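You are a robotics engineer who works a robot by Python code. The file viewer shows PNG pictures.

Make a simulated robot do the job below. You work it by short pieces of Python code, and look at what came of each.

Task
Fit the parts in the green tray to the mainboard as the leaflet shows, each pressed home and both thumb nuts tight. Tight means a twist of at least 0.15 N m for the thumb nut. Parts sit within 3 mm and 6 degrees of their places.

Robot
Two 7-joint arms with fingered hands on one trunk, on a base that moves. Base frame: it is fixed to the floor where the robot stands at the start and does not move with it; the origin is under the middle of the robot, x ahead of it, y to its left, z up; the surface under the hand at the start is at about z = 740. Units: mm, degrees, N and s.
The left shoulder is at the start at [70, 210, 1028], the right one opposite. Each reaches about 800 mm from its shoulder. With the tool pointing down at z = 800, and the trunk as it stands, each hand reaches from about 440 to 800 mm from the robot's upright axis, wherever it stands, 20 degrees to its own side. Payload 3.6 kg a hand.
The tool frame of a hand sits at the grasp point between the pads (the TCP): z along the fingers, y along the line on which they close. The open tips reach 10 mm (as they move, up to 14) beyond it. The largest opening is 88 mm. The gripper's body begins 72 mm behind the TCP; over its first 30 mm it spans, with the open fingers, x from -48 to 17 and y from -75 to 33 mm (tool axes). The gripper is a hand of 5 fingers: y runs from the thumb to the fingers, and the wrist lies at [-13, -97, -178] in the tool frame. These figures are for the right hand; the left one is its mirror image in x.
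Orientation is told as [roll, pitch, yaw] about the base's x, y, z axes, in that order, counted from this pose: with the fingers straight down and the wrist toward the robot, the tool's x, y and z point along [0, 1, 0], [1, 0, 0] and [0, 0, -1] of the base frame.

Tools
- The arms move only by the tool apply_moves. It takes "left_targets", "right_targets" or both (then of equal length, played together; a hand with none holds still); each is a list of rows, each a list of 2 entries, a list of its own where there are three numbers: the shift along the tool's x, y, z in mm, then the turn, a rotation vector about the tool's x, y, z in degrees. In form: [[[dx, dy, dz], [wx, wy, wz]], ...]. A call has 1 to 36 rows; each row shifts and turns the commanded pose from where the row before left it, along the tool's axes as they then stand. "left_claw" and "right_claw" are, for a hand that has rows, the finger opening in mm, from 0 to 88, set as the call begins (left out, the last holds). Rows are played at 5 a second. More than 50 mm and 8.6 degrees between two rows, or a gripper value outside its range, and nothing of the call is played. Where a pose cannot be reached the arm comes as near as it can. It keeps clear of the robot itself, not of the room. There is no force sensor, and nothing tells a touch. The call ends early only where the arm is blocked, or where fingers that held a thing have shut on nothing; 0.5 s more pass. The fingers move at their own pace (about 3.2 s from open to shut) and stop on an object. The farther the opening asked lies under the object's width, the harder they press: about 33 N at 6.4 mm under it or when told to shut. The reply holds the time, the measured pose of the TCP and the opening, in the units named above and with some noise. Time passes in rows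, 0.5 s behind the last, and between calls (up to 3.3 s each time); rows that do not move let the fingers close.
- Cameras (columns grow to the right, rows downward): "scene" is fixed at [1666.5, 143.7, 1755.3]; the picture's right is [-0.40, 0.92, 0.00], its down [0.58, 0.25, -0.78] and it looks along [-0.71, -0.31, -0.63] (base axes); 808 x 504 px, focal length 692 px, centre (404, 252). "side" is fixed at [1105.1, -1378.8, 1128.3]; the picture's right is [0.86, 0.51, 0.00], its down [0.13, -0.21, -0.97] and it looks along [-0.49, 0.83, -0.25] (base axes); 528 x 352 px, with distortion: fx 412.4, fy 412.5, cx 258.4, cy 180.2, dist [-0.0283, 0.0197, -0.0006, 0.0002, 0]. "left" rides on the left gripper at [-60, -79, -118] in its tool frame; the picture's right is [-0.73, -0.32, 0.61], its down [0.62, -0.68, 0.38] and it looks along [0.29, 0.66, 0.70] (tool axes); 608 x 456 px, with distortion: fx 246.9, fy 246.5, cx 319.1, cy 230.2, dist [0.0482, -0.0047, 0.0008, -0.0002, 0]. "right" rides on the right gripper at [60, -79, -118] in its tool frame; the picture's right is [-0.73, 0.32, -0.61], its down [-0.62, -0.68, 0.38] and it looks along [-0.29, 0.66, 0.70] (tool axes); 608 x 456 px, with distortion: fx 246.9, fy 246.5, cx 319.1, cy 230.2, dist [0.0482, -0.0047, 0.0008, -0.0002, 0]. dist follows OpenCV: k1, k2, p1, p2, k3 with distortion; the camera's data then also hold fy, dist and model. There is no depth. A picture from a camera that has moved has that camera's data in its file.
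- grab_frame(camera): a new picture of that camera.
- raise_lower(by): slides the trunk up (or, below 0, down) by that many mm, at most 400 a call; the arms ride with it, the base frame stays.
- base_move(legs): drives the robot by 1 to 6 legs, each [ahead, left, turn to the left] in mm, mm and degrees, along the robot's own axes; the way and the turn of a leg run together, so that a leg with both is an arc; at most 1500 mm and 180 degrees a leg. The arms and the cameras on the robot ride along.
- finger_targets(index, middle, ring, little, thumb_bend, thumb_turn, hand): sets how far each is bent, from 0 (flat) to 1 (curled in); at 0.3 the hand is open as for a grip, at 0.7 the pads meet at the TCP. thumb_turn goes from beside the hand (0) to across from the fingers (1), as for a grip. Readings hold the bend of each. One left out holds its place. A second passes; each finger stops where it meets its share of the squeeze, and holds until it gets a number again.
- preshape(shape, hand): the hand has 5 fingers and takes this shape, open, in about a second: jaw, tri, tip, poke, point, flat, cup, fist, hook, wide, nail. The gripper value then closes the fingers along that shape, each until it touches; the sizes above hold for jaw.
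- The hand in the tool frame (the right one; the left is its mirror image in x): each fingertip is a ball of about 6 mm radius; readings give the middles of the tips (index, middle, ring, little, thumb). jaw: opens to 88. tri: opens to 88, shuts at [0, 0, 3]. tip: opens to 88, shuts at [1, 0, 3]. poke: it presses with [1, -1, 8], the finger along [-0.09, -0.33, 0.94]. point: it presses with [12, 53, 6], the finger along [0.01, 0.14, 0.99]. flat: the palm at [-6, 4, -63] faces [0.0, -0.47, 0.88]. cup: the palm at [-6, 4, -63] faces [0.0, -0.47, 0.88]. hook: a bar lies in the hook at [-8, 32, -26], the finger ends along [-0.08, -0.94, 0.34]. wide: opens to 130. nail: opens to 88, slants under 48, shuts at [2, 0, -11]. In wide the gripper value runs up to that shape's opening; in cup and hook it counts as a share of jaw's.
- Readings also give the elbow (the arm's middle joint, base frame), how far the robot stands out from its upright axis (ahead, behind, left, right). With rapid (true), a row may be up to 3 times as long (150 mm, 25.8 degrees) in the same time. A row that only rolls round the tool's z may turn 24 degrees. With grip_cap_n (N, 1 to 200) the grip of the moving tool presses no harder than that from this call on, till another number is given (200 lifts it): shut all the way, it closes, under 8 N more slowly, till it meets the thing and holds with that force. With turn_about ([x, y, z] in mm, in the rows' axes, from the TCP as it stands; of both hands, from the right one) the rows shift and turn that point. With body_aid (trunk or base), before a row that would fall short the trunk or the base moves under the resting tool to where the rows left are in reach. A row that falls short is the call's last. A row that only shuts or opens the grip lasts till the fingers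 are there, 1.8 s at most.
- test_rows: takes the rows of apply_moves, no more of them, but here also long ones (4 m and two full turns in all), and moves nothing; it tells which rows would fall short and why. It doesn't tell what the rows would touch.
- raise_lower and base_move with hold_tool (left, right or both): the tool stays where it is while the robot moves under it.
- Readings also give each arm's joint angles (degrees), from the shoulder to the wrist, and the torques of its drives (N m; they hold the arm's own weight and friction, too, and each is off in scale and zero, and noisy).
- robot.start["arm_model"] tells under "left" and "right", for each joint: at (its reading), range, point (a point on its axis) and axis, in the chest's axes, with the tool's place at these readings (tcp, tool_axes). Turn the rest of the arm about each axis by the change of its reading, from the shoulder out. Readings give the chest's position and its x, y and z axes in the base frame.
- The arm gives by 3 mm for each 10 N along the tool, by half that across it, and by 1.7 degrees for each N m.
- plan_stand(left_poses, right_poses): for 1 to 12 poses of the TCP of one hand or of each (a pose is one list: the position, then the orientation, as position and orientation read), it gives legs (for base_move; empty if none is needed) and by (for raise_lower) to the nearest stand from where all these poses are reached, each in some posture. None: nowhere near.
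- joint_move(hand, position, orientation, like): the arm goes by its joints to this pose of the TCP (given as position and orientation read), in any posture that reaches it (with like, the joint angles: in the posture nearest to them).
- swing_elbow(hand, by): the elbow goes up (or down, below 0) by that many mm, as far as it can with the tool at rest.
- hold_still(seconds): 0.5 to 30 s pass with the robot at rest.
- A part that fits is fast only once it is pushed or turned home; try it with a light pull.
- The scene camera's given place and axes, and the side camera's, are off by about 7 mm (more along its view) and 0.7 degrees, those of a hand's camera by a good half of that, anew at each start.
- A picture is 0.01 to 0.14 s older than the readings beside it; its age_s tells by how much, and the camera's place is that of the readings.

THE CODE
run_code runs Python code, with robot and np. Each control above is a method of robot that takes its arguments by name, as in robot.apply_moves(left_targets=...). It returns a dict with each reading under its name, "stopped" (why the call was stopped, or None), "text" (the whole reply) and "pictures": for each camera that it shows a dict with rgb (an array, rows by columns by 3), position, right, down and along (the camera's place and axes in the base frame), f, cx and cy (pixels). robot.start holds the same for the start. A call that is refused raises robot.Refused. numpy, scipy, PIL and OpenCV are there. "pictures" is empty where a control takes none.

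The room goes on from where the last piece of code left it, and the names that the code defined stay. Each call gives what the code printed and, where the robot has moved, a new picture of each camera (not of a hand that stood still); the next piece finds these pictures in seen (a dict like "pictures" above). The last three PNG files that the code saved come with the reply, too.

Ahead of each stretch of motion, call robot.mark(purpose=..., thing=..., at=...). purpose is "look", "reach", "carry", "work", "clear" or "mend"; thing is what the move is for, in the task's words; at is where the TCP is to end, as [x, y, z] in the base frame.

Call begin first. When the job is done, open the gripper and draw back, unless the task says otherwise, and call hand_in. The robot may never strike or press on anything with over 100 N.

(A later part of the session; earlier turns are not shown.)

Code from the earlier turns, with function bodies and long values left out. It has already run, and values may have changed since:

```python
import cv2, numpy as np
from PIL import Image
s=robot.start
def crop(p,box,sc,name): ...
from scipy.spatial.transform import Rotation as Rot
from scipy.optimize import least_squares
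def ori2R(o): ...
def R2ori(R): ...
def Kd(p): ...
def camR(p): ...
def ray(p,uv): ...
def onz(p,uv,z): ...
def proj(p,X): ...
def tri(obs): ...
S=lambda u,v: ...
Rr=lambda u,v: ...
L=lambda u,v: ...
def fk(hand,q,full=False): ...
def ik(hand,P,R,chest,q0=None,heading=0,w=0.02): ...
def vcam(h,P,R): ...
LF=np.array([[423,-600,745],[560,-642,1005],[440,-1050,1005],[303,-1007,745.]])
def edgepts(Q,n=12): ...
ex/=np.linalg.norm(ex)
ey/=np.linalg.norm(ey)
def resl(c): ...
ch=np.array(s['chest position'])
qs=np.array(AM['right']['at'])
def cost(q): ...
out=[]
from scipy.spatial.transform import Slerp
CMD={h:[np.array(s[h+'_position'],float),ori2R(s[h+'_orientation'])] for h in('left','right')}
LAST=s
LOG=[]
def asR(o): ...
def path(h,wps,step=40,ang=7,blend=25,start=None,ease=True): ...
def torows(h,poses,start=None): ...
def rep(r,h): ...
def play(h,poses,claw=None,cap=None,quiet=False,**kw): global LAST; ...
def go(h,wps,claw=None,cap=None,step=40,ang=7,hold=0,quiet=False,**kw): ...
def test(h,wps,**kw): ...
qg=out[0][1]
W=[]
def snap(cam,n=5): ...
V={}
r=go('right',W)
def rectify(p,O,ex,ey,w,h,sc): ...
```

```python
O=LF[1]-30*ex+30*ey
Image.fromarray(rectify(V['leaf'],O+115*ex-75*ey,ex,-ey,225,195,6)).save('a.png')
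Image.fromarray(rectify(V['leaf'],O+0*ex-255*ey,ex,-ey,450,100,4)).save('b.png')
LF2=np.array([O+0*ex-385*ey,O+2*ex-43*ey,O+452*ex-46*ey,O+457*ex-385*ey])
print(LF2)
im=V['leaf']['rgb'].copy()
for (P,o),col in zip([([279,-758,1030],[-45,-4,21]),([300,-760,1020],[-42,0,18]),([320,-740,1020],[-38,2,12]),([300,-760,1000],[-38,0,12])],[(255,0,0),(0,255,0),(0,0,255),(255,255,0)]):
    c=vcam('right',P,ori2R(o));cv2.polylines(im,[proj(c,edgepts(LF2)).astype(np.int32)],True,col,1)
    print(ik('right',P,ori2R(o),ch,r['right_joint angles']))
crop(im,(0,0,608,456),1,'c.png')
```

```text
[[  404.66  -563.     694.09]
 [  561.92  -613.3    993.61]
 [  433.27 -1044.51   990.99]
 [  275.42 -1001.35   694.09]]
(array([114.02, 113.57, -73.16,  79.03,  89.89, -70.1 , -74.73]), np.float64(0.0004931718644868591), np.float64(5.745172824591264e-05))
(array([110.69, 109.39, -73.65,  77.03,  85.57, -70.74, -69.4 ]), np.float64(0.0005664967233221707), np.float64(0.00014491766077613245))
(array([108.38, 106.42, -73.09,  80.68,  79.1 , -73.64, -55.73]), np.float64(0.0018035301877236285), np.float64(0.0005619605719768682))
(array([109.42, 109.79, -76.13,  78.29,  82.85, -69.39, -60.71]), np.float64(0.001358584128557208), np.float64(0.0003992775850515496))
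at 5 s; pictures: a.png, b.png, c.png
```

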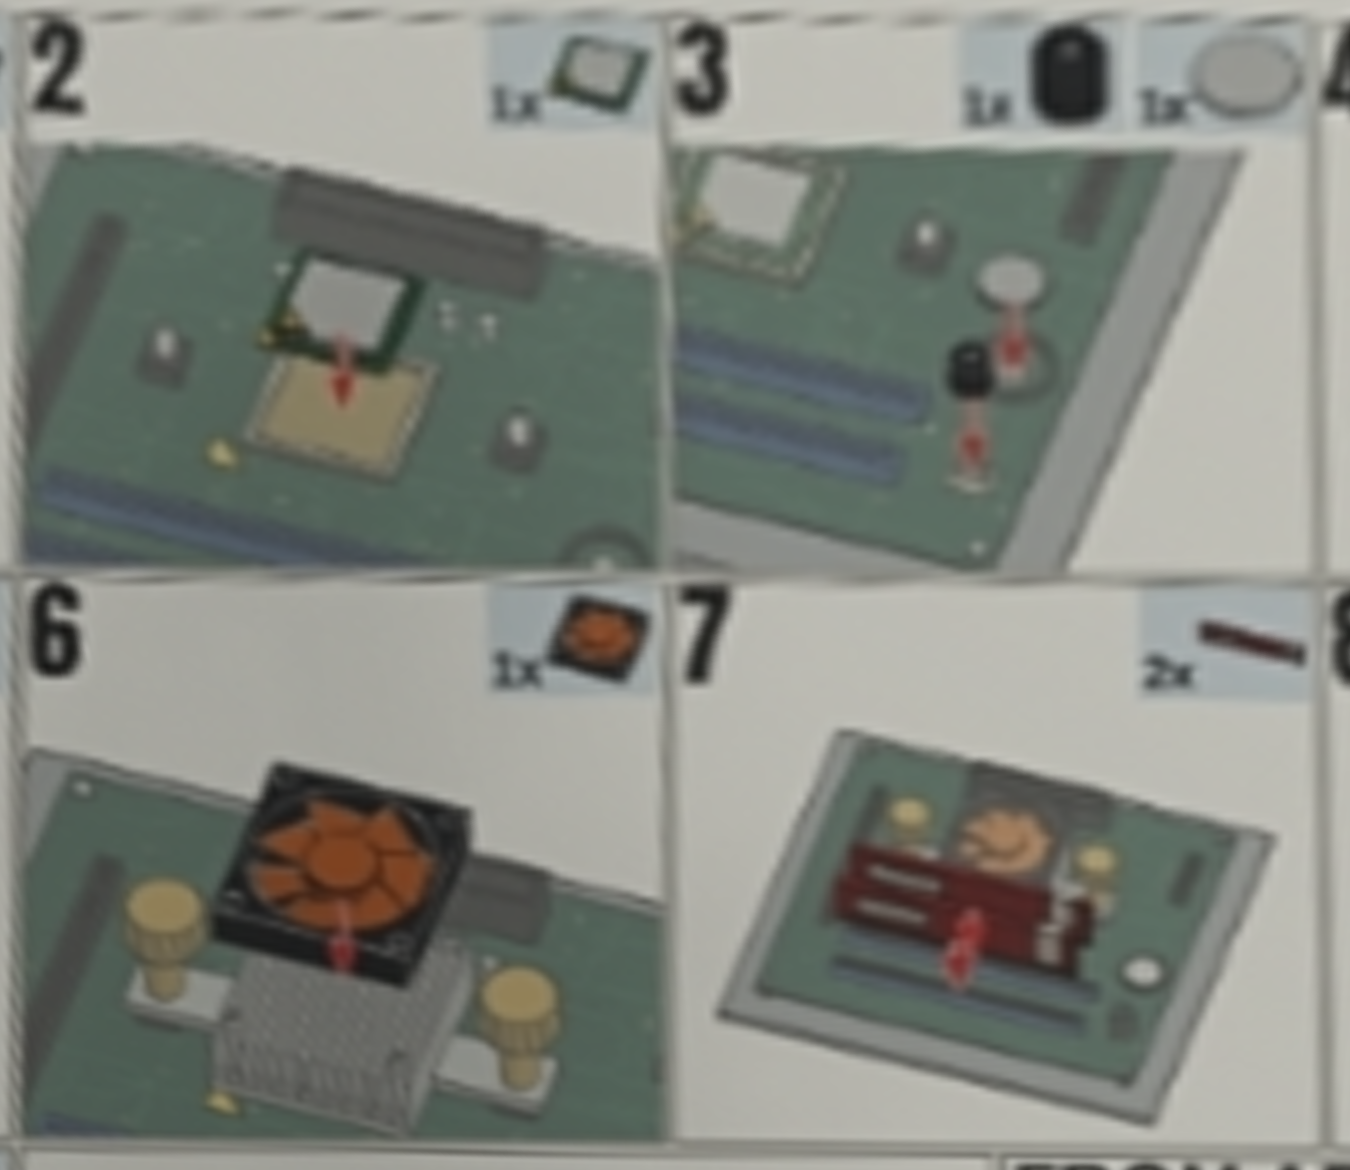

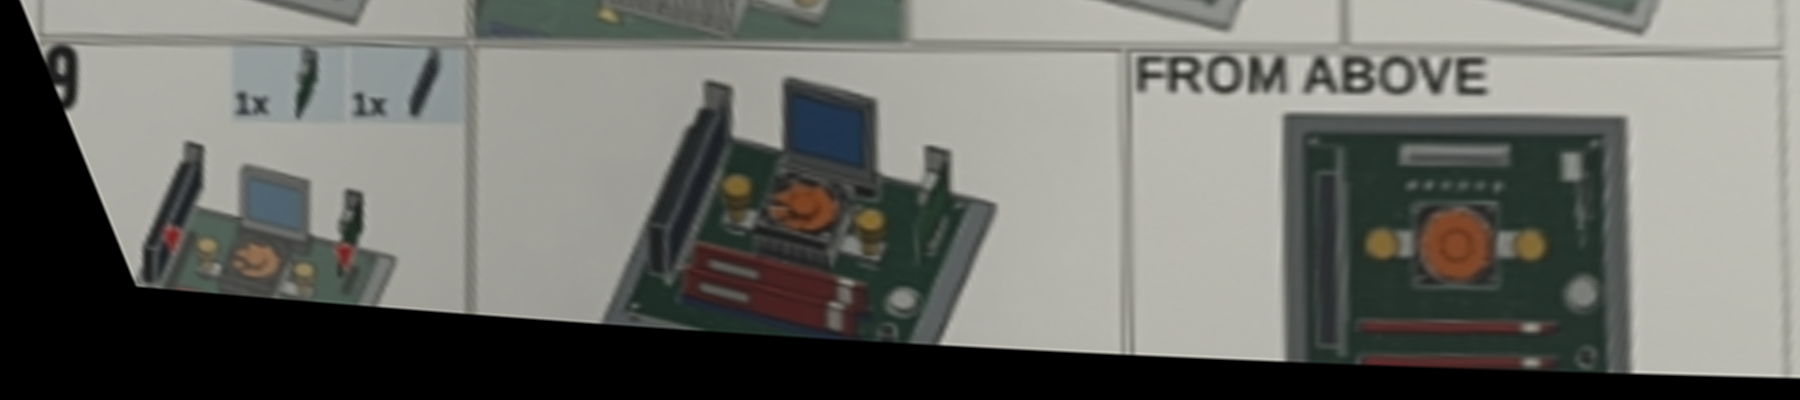

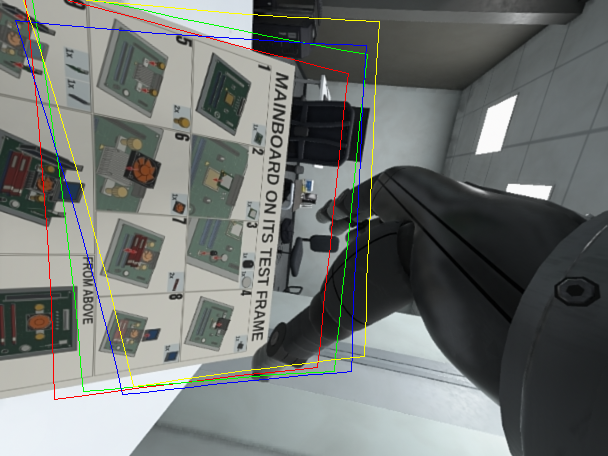

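```python
robot.mark(purpose='look',thing='leaflet',at=[320,-740,1020])
r=go('right',[([320,-740,1020],[-38,2,12])])
V['leaf2']=snap('right',5)
Image.fromarray(rectify(V['leaf2'],O-20*ex,ex,-ey,510,440,3)).save('a.png')
```

```text
right t 5.9 stop None pos [319.6, -739.3, 1020.5] ori [-38.1, 1.8, 12.2] gap 87.6 | cmd [ 320. -740. 1020.] [-38.   2.  12.]
   q [99.4, 108.0, -67.3, 81.6, 82.5, -71.0, -55.2] tau [0.44, -2.89, 5.05, 1.75, 0.26, 0.69, 0.07] chest [1.9, -1.9, 1028.2]
at 6 s; pictures: scene, right, side, a.png
```

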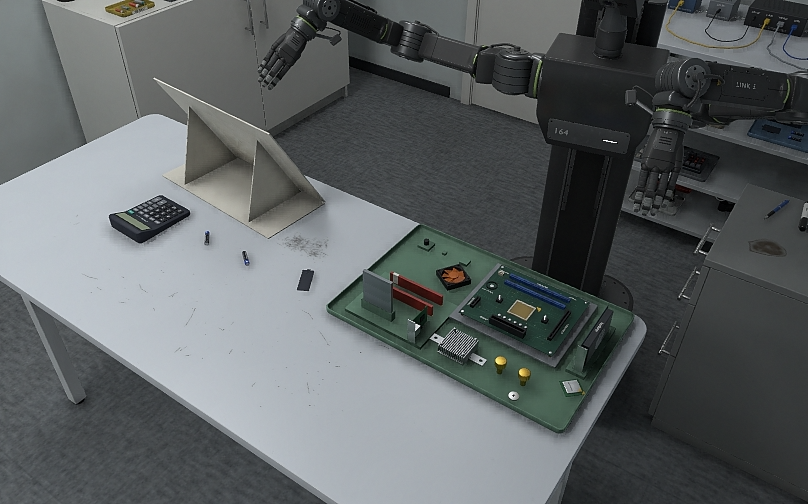

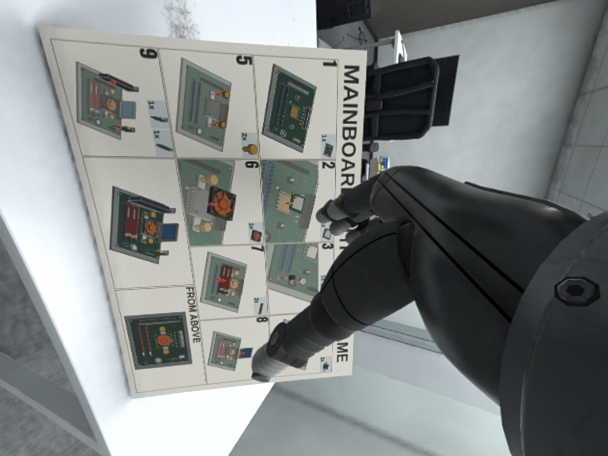

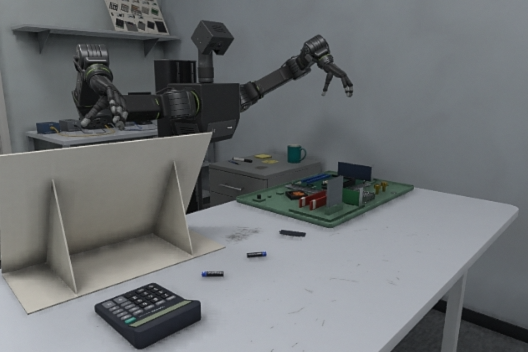

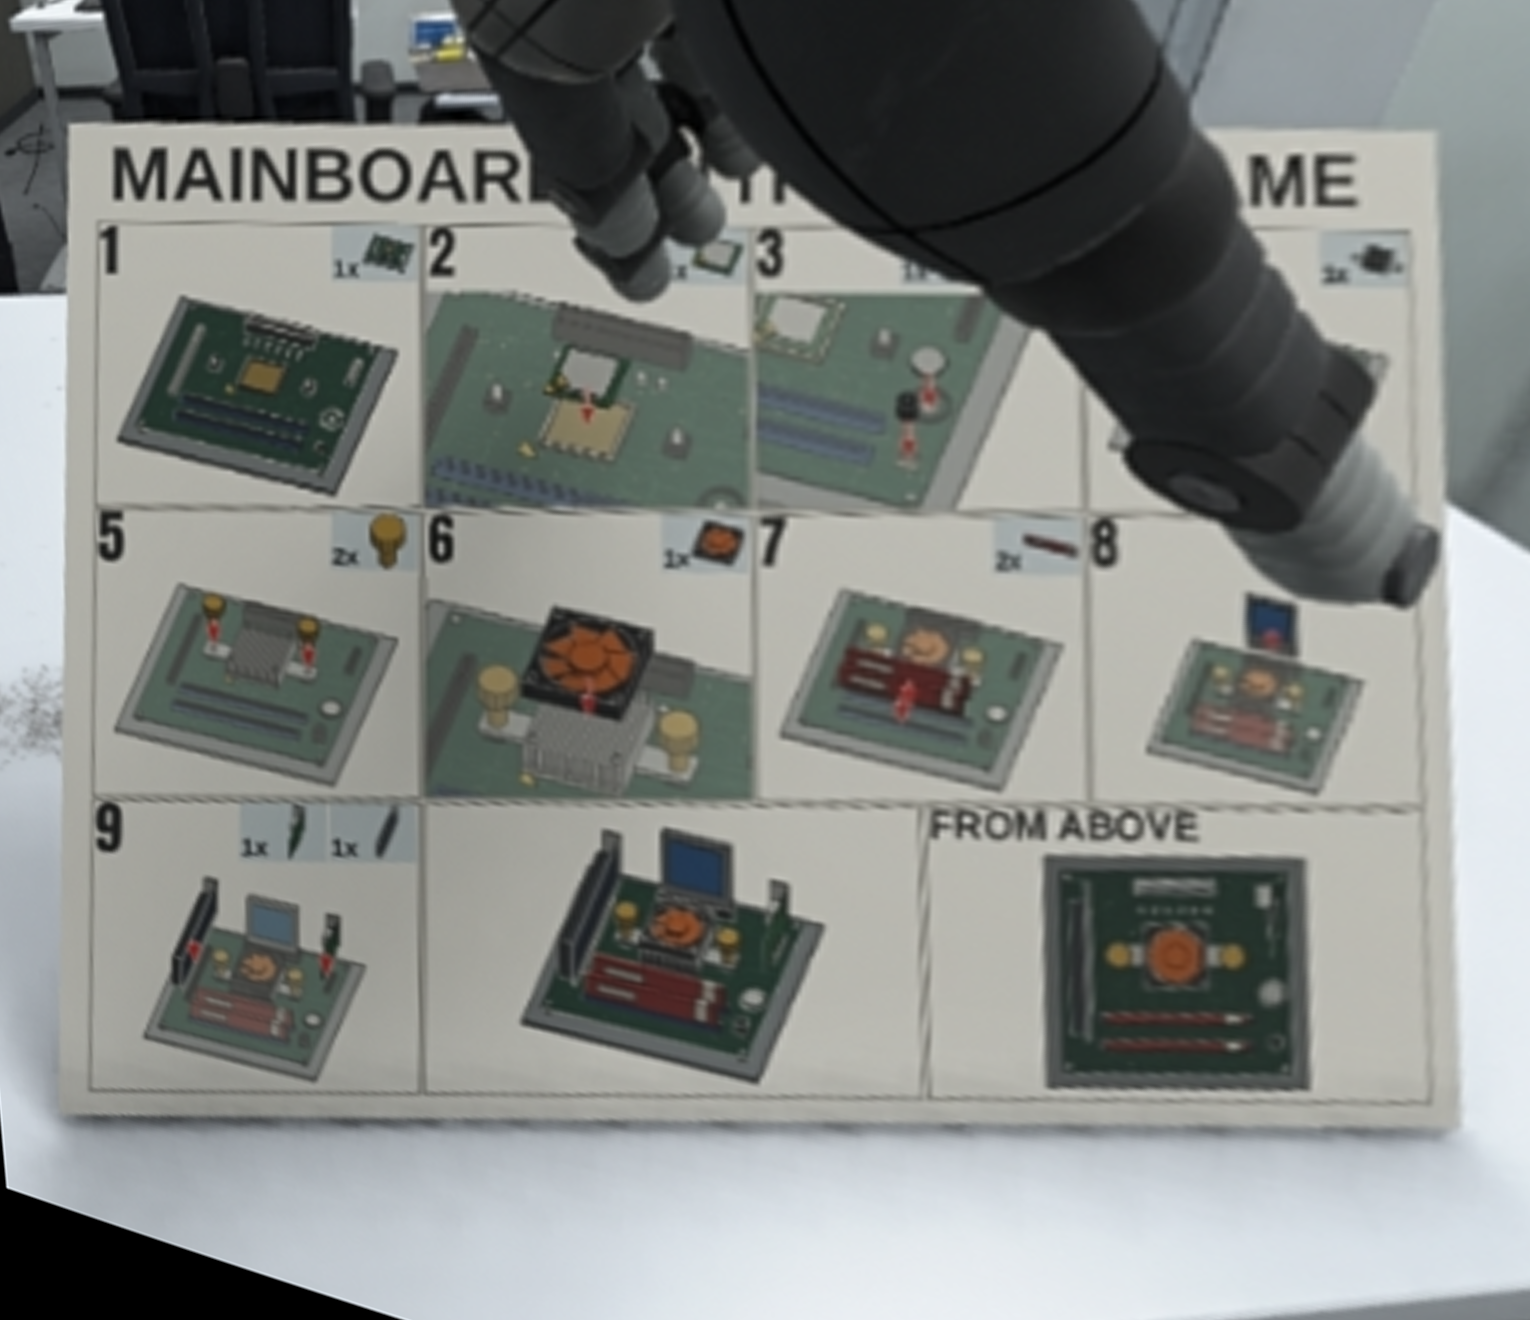

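```python
def crop(p,box,sc,name=None,grid=10,pts=None,gain=1):
    im=p['rgb'] if isinstance(p,dict) else p
    x0,y0,x1,y1=[int(v) for v in box]
    M=np.array([[sc,0,-x0*sc],[0,sc,-y0*sc]],float)
    c=cv2.warpAffine(im,M,(int((x1-x0)*sc),int((y1-y0)*sc)),flags=cv2.INTER_CUBIC)
    if gain!=1:c=(255*(c/255.)**(1/gain)).astype(np.uint8)
    if grid:
        for x in range(-(-x0//grid)*grid,x1,grid):
            cv2.line(c,(int((x-x0)*sc),0),(int((x-x0)*sc),6),(255,255,0),1);cv2.putText(c,str(x),(int((x-x0)*sc)-10,18),0,.35,(255,255,0),1)
        for y in range(-(-y0//grid)*grid,y1,grid):
            cv2.line(c,(0,int((y-y0)*sc)),(6,int((y-y0)*sc)),(255,255,0),1);cv2.putText(c,str(y),(8,int((y-y0)*sc)+4),0,.35,(255,255,0),1)
    if pts is not None:
        for q in pts:
            q=np.array(q,float)
            if q.ndim==1:cv2.drawMarker(c,tuple(np.round((q-[x0,y0])*sc).astype(int).tolist()),(255,0,255),0,9,1)
            elif q.min()>-5000: cv2.polylines(c,[np.round((q-[x0,y0])*sc*16).astype(np.int32)],False,(255,0,255),1,cv2.LINE_AA,4)
    if name:Image.fromarray(c).save(name)
    return c
OBS=[]
def ob(v,n,uv,w=1):
    global OBS
    OBS=[o for o in OBS if not(o[0]==v and o[1]==n)]+[(v,n,np.array(uv,float),w)]
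T=[('scFR',(570,404),(550,544),(939,477)),('scFL',(921,570),(207,184),(334,760)),('scNR',(729,229),(79,751),None),('scNL',(1063,371),None,(562,1174)),
('skNL',(864,383),(81,377),(684,866)),('skNR',(790,359),(186,476),(850,805)),('skFR',(749,409),(313,440),(755,700)),('skFL',(827,442),(223,353),(605,762)),
('nutR',(723,602),(499,270),(395,531)),('nutL',(818,649),(425,187),(284,592)),('hsR',(463,510),(677,521),(811,353)),('hsL',(642,602),(546,373),(510,513)),
('c1',(717,419),(375,441),(744,646)),('c2',(738,428),(353,418),(702,664)),('c3',(759,438),(330,395),(662,682)),('c4',(780,448),(307,372),(624,698)),('c5',(802,458),(285,349),(586,714)),('c6',(823,468),(261,325),(549,731)),
('cellc',(688,302),(292,627),None),('coin',(774,742),(481,223),None),('beep',(426,121),(557,1096),None),('fanNR',(463,238),(411,867),None),('fanNL',(557,215),(394,725),None)]
for nme,a,b,c in T:
    if nme in('fanNR','fanNL','skNL'):a=None
    if nme in('fanNR','fanNL'):continue
    if a:ob('scene0',nme,S(*a))
    if b:ob('right0',nme,Rr(*b))
    if c:ob('left0',nme,L(*c))
ob('scene0','skNL',S(864,390))
crop(V['leaf2'],(20,10,380,410),3,'a.png',20)
crop(V['scene0'],(140,60,340,250),6,'b.png',20)
crop(V['side0'],(190,120,430,260),6,'c.png',20)
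```

```text
at 6 s; pictures: a.png, b.png, c.png
```

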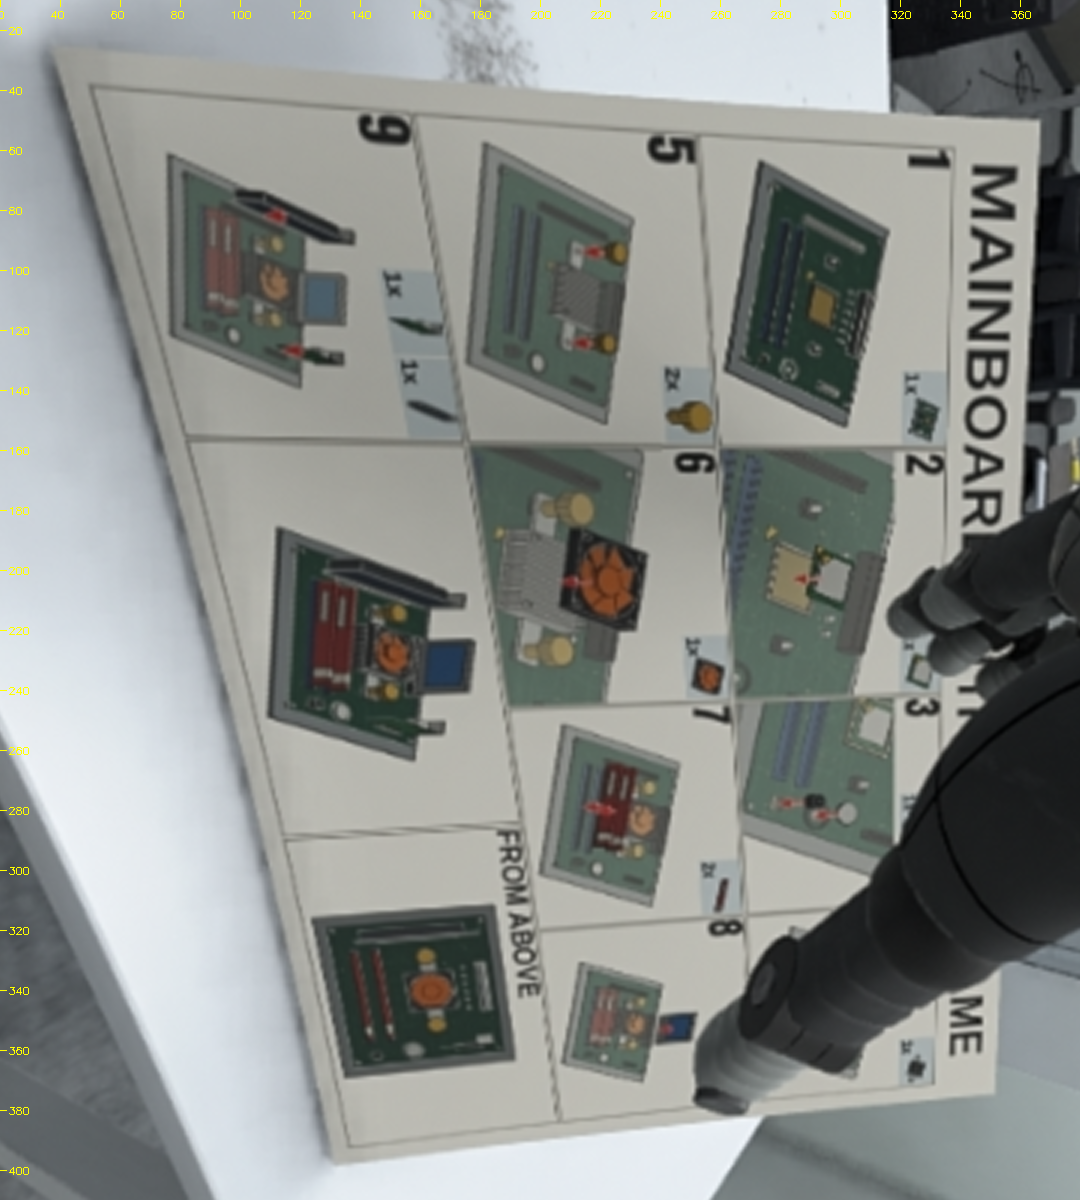

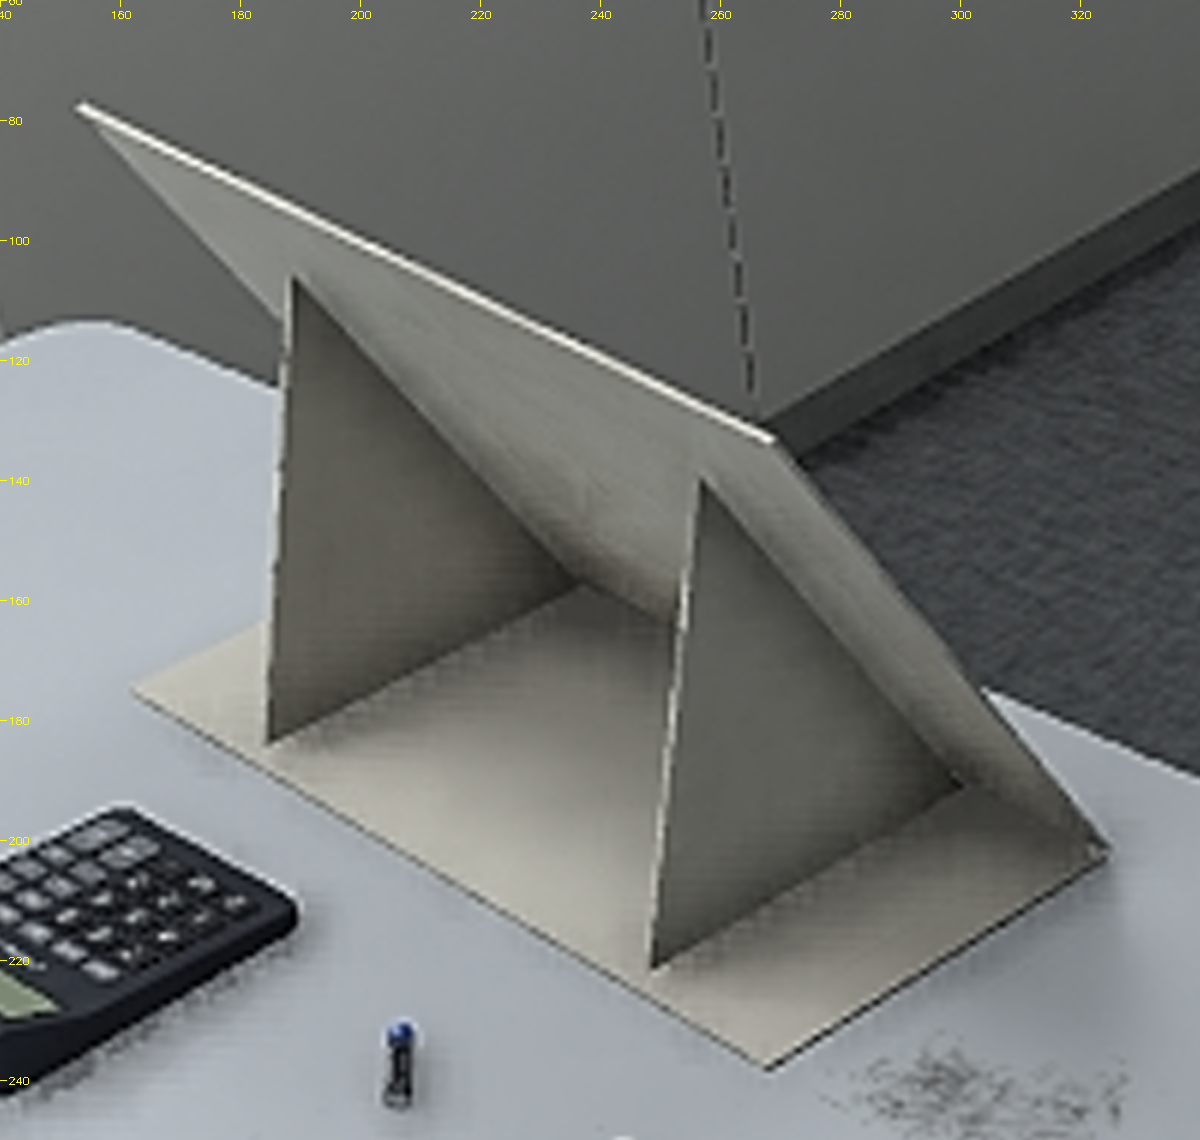

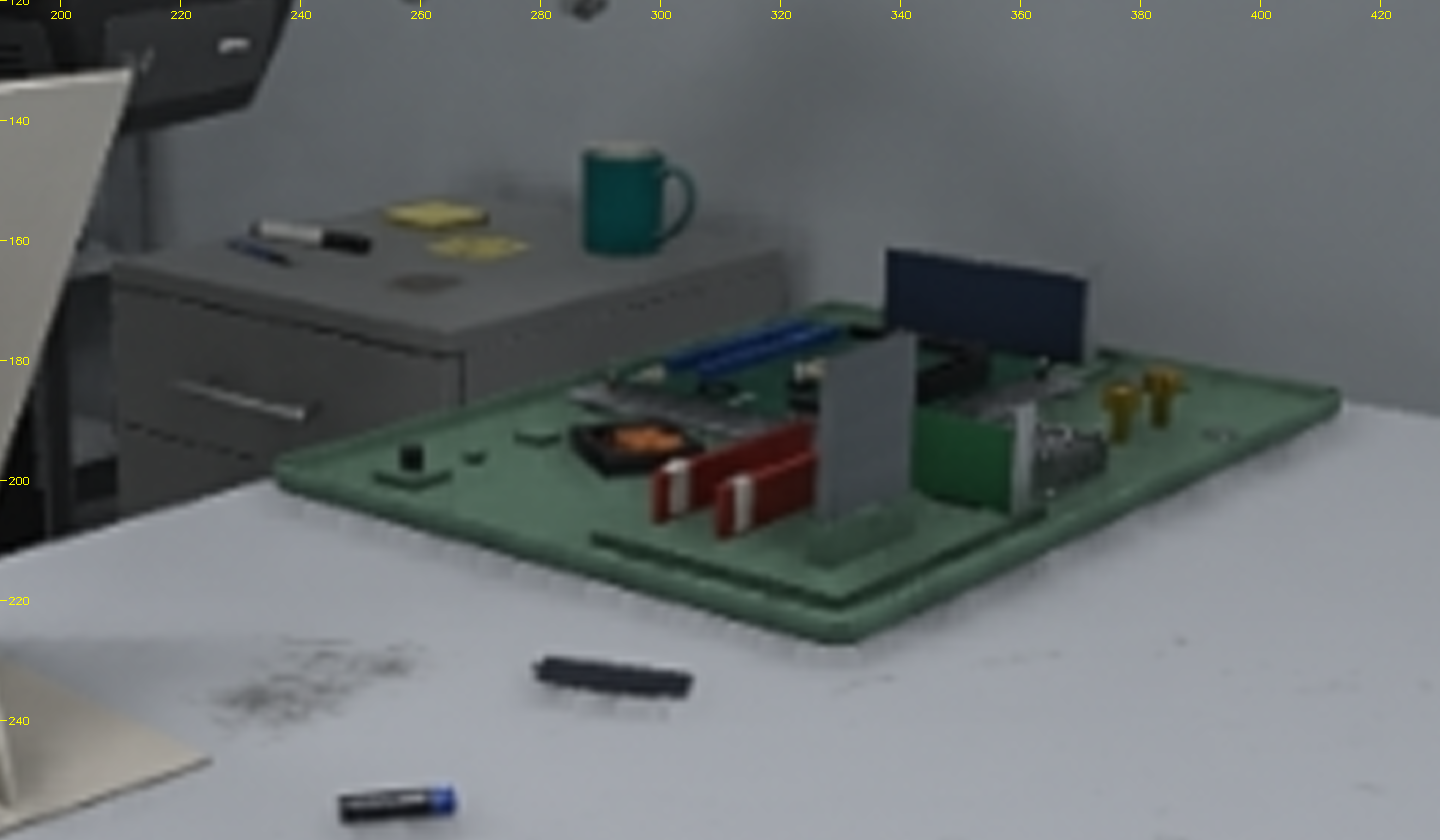

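```python
def obs(v,box,sc,**k):
    for nme,uv in k.items():ob(v,nme,(box[0]+uv[0]/sc,box[1]+uv[1]/sc),uv[2] if len(uv)>2 else 1)
obs('leaf2',(20,10),3,lfTN=(1040,121),lfBN=(53,48),lfTF=(996,1094))
obs('scene0',(140,60),6,lfTN=(776,437),lfBN=(1111,850),lfTF=(82,101),lfbase=(767,1068))
obs('side0',(190,120),6,lfTN=(129,69),lfbase=(211,760),nutR=(1121,387),nutL=(1161,370),beep=(413,448),coin=(1219,433))
ob('leaf','lfTN',(291.5,61),.5)
CORR={c:np.zeros(6) for c in('scene','side','left','right')};VC={};PT={}
def applyc(p,x):
    C=camR(p);U,_,Vt=np.linalg.svd(C);C=U@Vt;q=dict(p);q['position']=np.array(p['position'])+C@x[:3]
    C=C@Rot.from_rotvec(np.radians(x[3:])).as_matrix();q.update(right=C[:,0],down=C[:,1],along=C[:,2]);return q
def cv(v): 
    p=V[v];return applyc(p,CORR[p['cam']]+VC.get(v,np.zeros(6)))
LEVEL=[['scFR','scFL','scNR','scNL'],['skNL','skNR','skFR','skFL'],['c1','c2','c3','c4','c5','c6'],['hsL','hsR'],['nutL','nutR']]
def BA(show=True):
    from collections import Counter
    cnt=Counter(o[1] for o in OBS);names=[k for k in cnt if cnt[k]>1];O=[o for o in OBS if o[1] in names]
    views=sorted({o[0] for o in O});hv=[v for v in views if V[v]['cam'] in('left','right')];cams=list(CORR)
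    X0=[tri([(cv(o[0]),o[2]) for o in O if o[1]==k])[0] for k in names]
    byv={v:([names.index(o[1]) for o in O if o[0]==v],np.array([o[2] for o in O if o[0]==v]),np.array([o[3] for o in O if o[0]==v])) for v in views}
    def un(x):
        for i,c in enumerate(cams):CORR[c]=x[6*i:6*i+6]
        for i,v in enumerate(hv):VC[v]=x[24+6*i:30+6*i]
        return x[24+6*len(hv):].reshape(-1,3)
    def f(x):
        X=un(x);r=[]
        for v in views:
            i,uv,w=byv[v];r.append(((proj(cv(v),X[i])-uv)*w[:,None]/.3).ravel())
        for c in cams:r.append(CORR[c]/(np.array([3,3,4,.35,.35,.35]) if c in('left','right') else np.array([6,6,12,.7,.7,.7])))
        for v in hv:r.append(VC[v]/np.array([.5,.5,.5,.12,.12,.12]))
        for g in LEVEL:
            z=np.array([X[names.index(k)][2] for k in g if k in names]);r.append((z-z.mean())/.15)
        return np.concatenate(r)
    x0=np.concatenate([CORR[c] for c in cams]+[VC.get(v,np.zeros(6)) for v in hv]+X0)
    r=least_squares(f,x0,loss='soft_l1',f_scale=2);X=un(r.x)
    for k,x in zip(names,X):PT[k]=x
    for c in cams:print(c,CORR[c])
    for v in views:
        i,uv,w=byv[v];e=proj(cv(v),X[i])-uv;print(v,VC.get(v),'rms',np.sqrt((e**2).mean()).round(2),[(names[j],a.round(1)) for j,a in zip(i,e) if abs(a).max()>.8])
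    if show:
        for k in names:print(k,PT[k])
BA()
```

```text
scene [ 2.27 -2.69  2.76 -0.08  1.28  0.11]
side [-0.85  3.42  7.65  0.18  0.2  -0.1 ]
left [ 3.18  1.27 11.12 -0.59  0.24 -0.34]
right [ 0.73  2.38  4.46 -0.67  0.22  0.03]
leaf [ 0.42  0.38  0.28 -0.26  0.16  0.08] rms 0.81 [('lfTN', array([0.9, 0.7]))]
leaf2 [-0.37 -0.24 -0.22  0.09 -0.12 -0.08] rms 0.07 []
left0 [ 0.08  0.03  0.1  -0.05  0.03 -0.04] rms 0.12 []
right0 [-0.02 -0.06  0.01  0.03 -0.    0.01] rms 0.13 []
scene0 None rms 0.21 []
side0 None rms 0.13 []
scFR [ 657.02 -125.45  757.94]
scFL [699.84  68.88 757.97]
scNR [488.03 -87.61 757.93]
scNL [531.61 105.95 757.96]
skNL [591.84  13.07 761.08]
skNR [582.67 -30.12 761.01]
skFR [625.62 -39.24 761.05]
skFL [634.8    4.02 761.03]
nutR [767.18 -12.3  769.03]
nutL [778.    35.93 769.02]
hsR [ 733.82 -155.09  740.99]
hsL [757.33 -53.09 741.  ]
c1 [642.4  -51.04 762.78]
c2 [645.06 -39.21 762.81]
c3 [647.52 -27.36 762.8 ]
c4 [650.04 -15.75 762.81]
c5 [652.89  -4.14 762.78]
c6 [655.45   7.75 762.75]
cellc [556.52 -91.81 757.73]
coin [814.75  29.38 739.85]
beep [ 461.73 -279.63  754.84]
lfTN [ 538.76 -623.56 1000.37]
lfBN [ 396.65 -579.2   738.37]
lfTF [  415.41 -1026.26  1001.44]
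lfbase [ 579.9  -637.19  734.65]
at 6 s; pictures: none, as the robot has not moved
```

```python
OBS=[o for o in OBS if o[0]!='leaf']
BA(False)
def setB():
    global BO,BR,BYAW
    BO=np.mean([PT[k] for k in('scFR','scFL','scNR','scNL')],0);BO[2]=0
    dy=PT['scFL']+PT['scNL']-PT['scFR']-PT['scNR'];dx=PT['scFL']-PT['scNL']+PT['scFR']-PT['scNR']
    BYAW=np.degrees(np.arctan2(-dy[0]+dx[1],dy[1]+dx[0]));BR=Rot.from_euler('z',BYAW,degrees=True).as_matrix();print(BO,BYAW)
setB()
B2W=lambda b:np.array(b,float)@BR.T+BO
W2B=lambda w:(np.array(w,float)-BO)@BR
for k in PT:print(k,W2B(PT[k]))
def top(p,xr,yr,z,sc,name=None,grid=20,gain=1,marks=None):
    if isinstance(p,str):p=cv(p)
    c=rectify(p,B2W([xr[1],yr[1],z]),-BR[:,1],-BR[:,0],yr[1]-yr[0],xr[1]-xr[0],sc)
    if gain!=1:c=(255*(c/255.)**(1/gain)).astype(np.uint8)
    c=np.ascontiguousarray(c)
    xs=range(int(np.ceil(xr[0]/grid))*grid,int(xr[1])+1,grid);ys=range(int(np.ceil(yr[0]/grid))*grid,int(yr[1])+1,grid)
    for x in xs:
        cv2.putText(c,str(x),(2,int((xr[1]-x)*sc)+4),0,.4,(255,255,0),1)
        for y in ys:cv2.drawMarker(c,(int(round((yr[1]-y)*sc)),int(round((xr[1]-x)*sc))),(255,255,0),0,3,1)
    for y in ys:cv2.putText(c,str(y),(int((yr[1]-y)*sc)-12,12),0,.4,(255,255,0),1)
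    for q in marks or []:
        q=np.array(q,float).reshape(-1,np.shape(q)[-1]);u=np.stack([(yr[1]-q[:,1])*sc,(xr[1]-q[:,0])*sc],1)
        if len(u)==1:cv2.drawMarker(c,tuple(np.round(u[0]).astype(int).tolist()),(255,0,255),0,11,1)
        else:cv2.polylines(c,[np.round(u*16).astype(np.int32)],False,(255,0,255),1,cv2.LINE_AA,4)
    if name:Image.fromarray(c).save(name)
    return c
zt=PT['coin'][2]-2
for v,nm in(('scene0','a.png'),('right0','b.png'),('left0','c.png')):top(v,(-180,280),(-420,260),zt,2.2,nm,40)
```

```text
scene [ 3.01 -4.35  4.14  0.02  1.32  0.02]
side [-0.52  1.56 10.5   0.35  0.18 -0.03]
left [ 1.54  0.85  6.78 -0.59  0.12 -0.38]
right [ 2.11  1.74  0.65 -0.5   0.24  0.09]
leaf2 [ 0.11  0.11 -0.02 -0.04  0.02  0.02] rms 0.03 []
left0 [ 0.04  0.02  0.08 -0.05  0.01 -0.04] rms 0.13 []
right0 [-0.05 -0.06  0.03 -0.01  0.01 -0.  ] rms 0.13 []
scene0 None rms 0.2 []
side0 None rms 0.14 []
[592.71  -9.04   0.  ] -12.475821912181953
scFR [ 86.33 -99.2  763.26]
scFL [ 86.09  99.34 763.3 ]
scNR [-86.47 -99.07 763.26]
scNL [-85.96  98.94 763.29]
skNL [ -7.11  21.52 766.33]
skNR [ -6.71 -22.53 766.26]
skFR [ 37.11 -22.09 766.31]
skFL [ 36.7   22.03 766.28]
nutR [169.32  34.85 774.35]
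nutL [169.45  84.21 774.33]
hsR [ 167.64 -111.42  746.31]
hsL [168.54  -7.   746.33]
c1 [ 56.01 -29.94 768.03]
c2 [ 56.04 -17.85 768.06]
c3 [ 55.88  -5.77 768.06]
c4 [ 55.83   6.08 768.06]
c5 [ 56.09  18.01 768.04]
c6 [ 56.02  30.14 768.01]
cellc [-18.89 -88.28 763.01]
coin [206.71  85.79 745.33]
beep [ -70.66 -291.43  760.36]
lfTN [  79.09 -610.01 1004.62]
lfBN [ -69.88 -597.41  743.39]
lfTF [   44.8  -1030.28  1004.81]
lfbase [ 121.44 -614.29  739.38]
at 6 s; pictures: a.png, b.png, c.png
```

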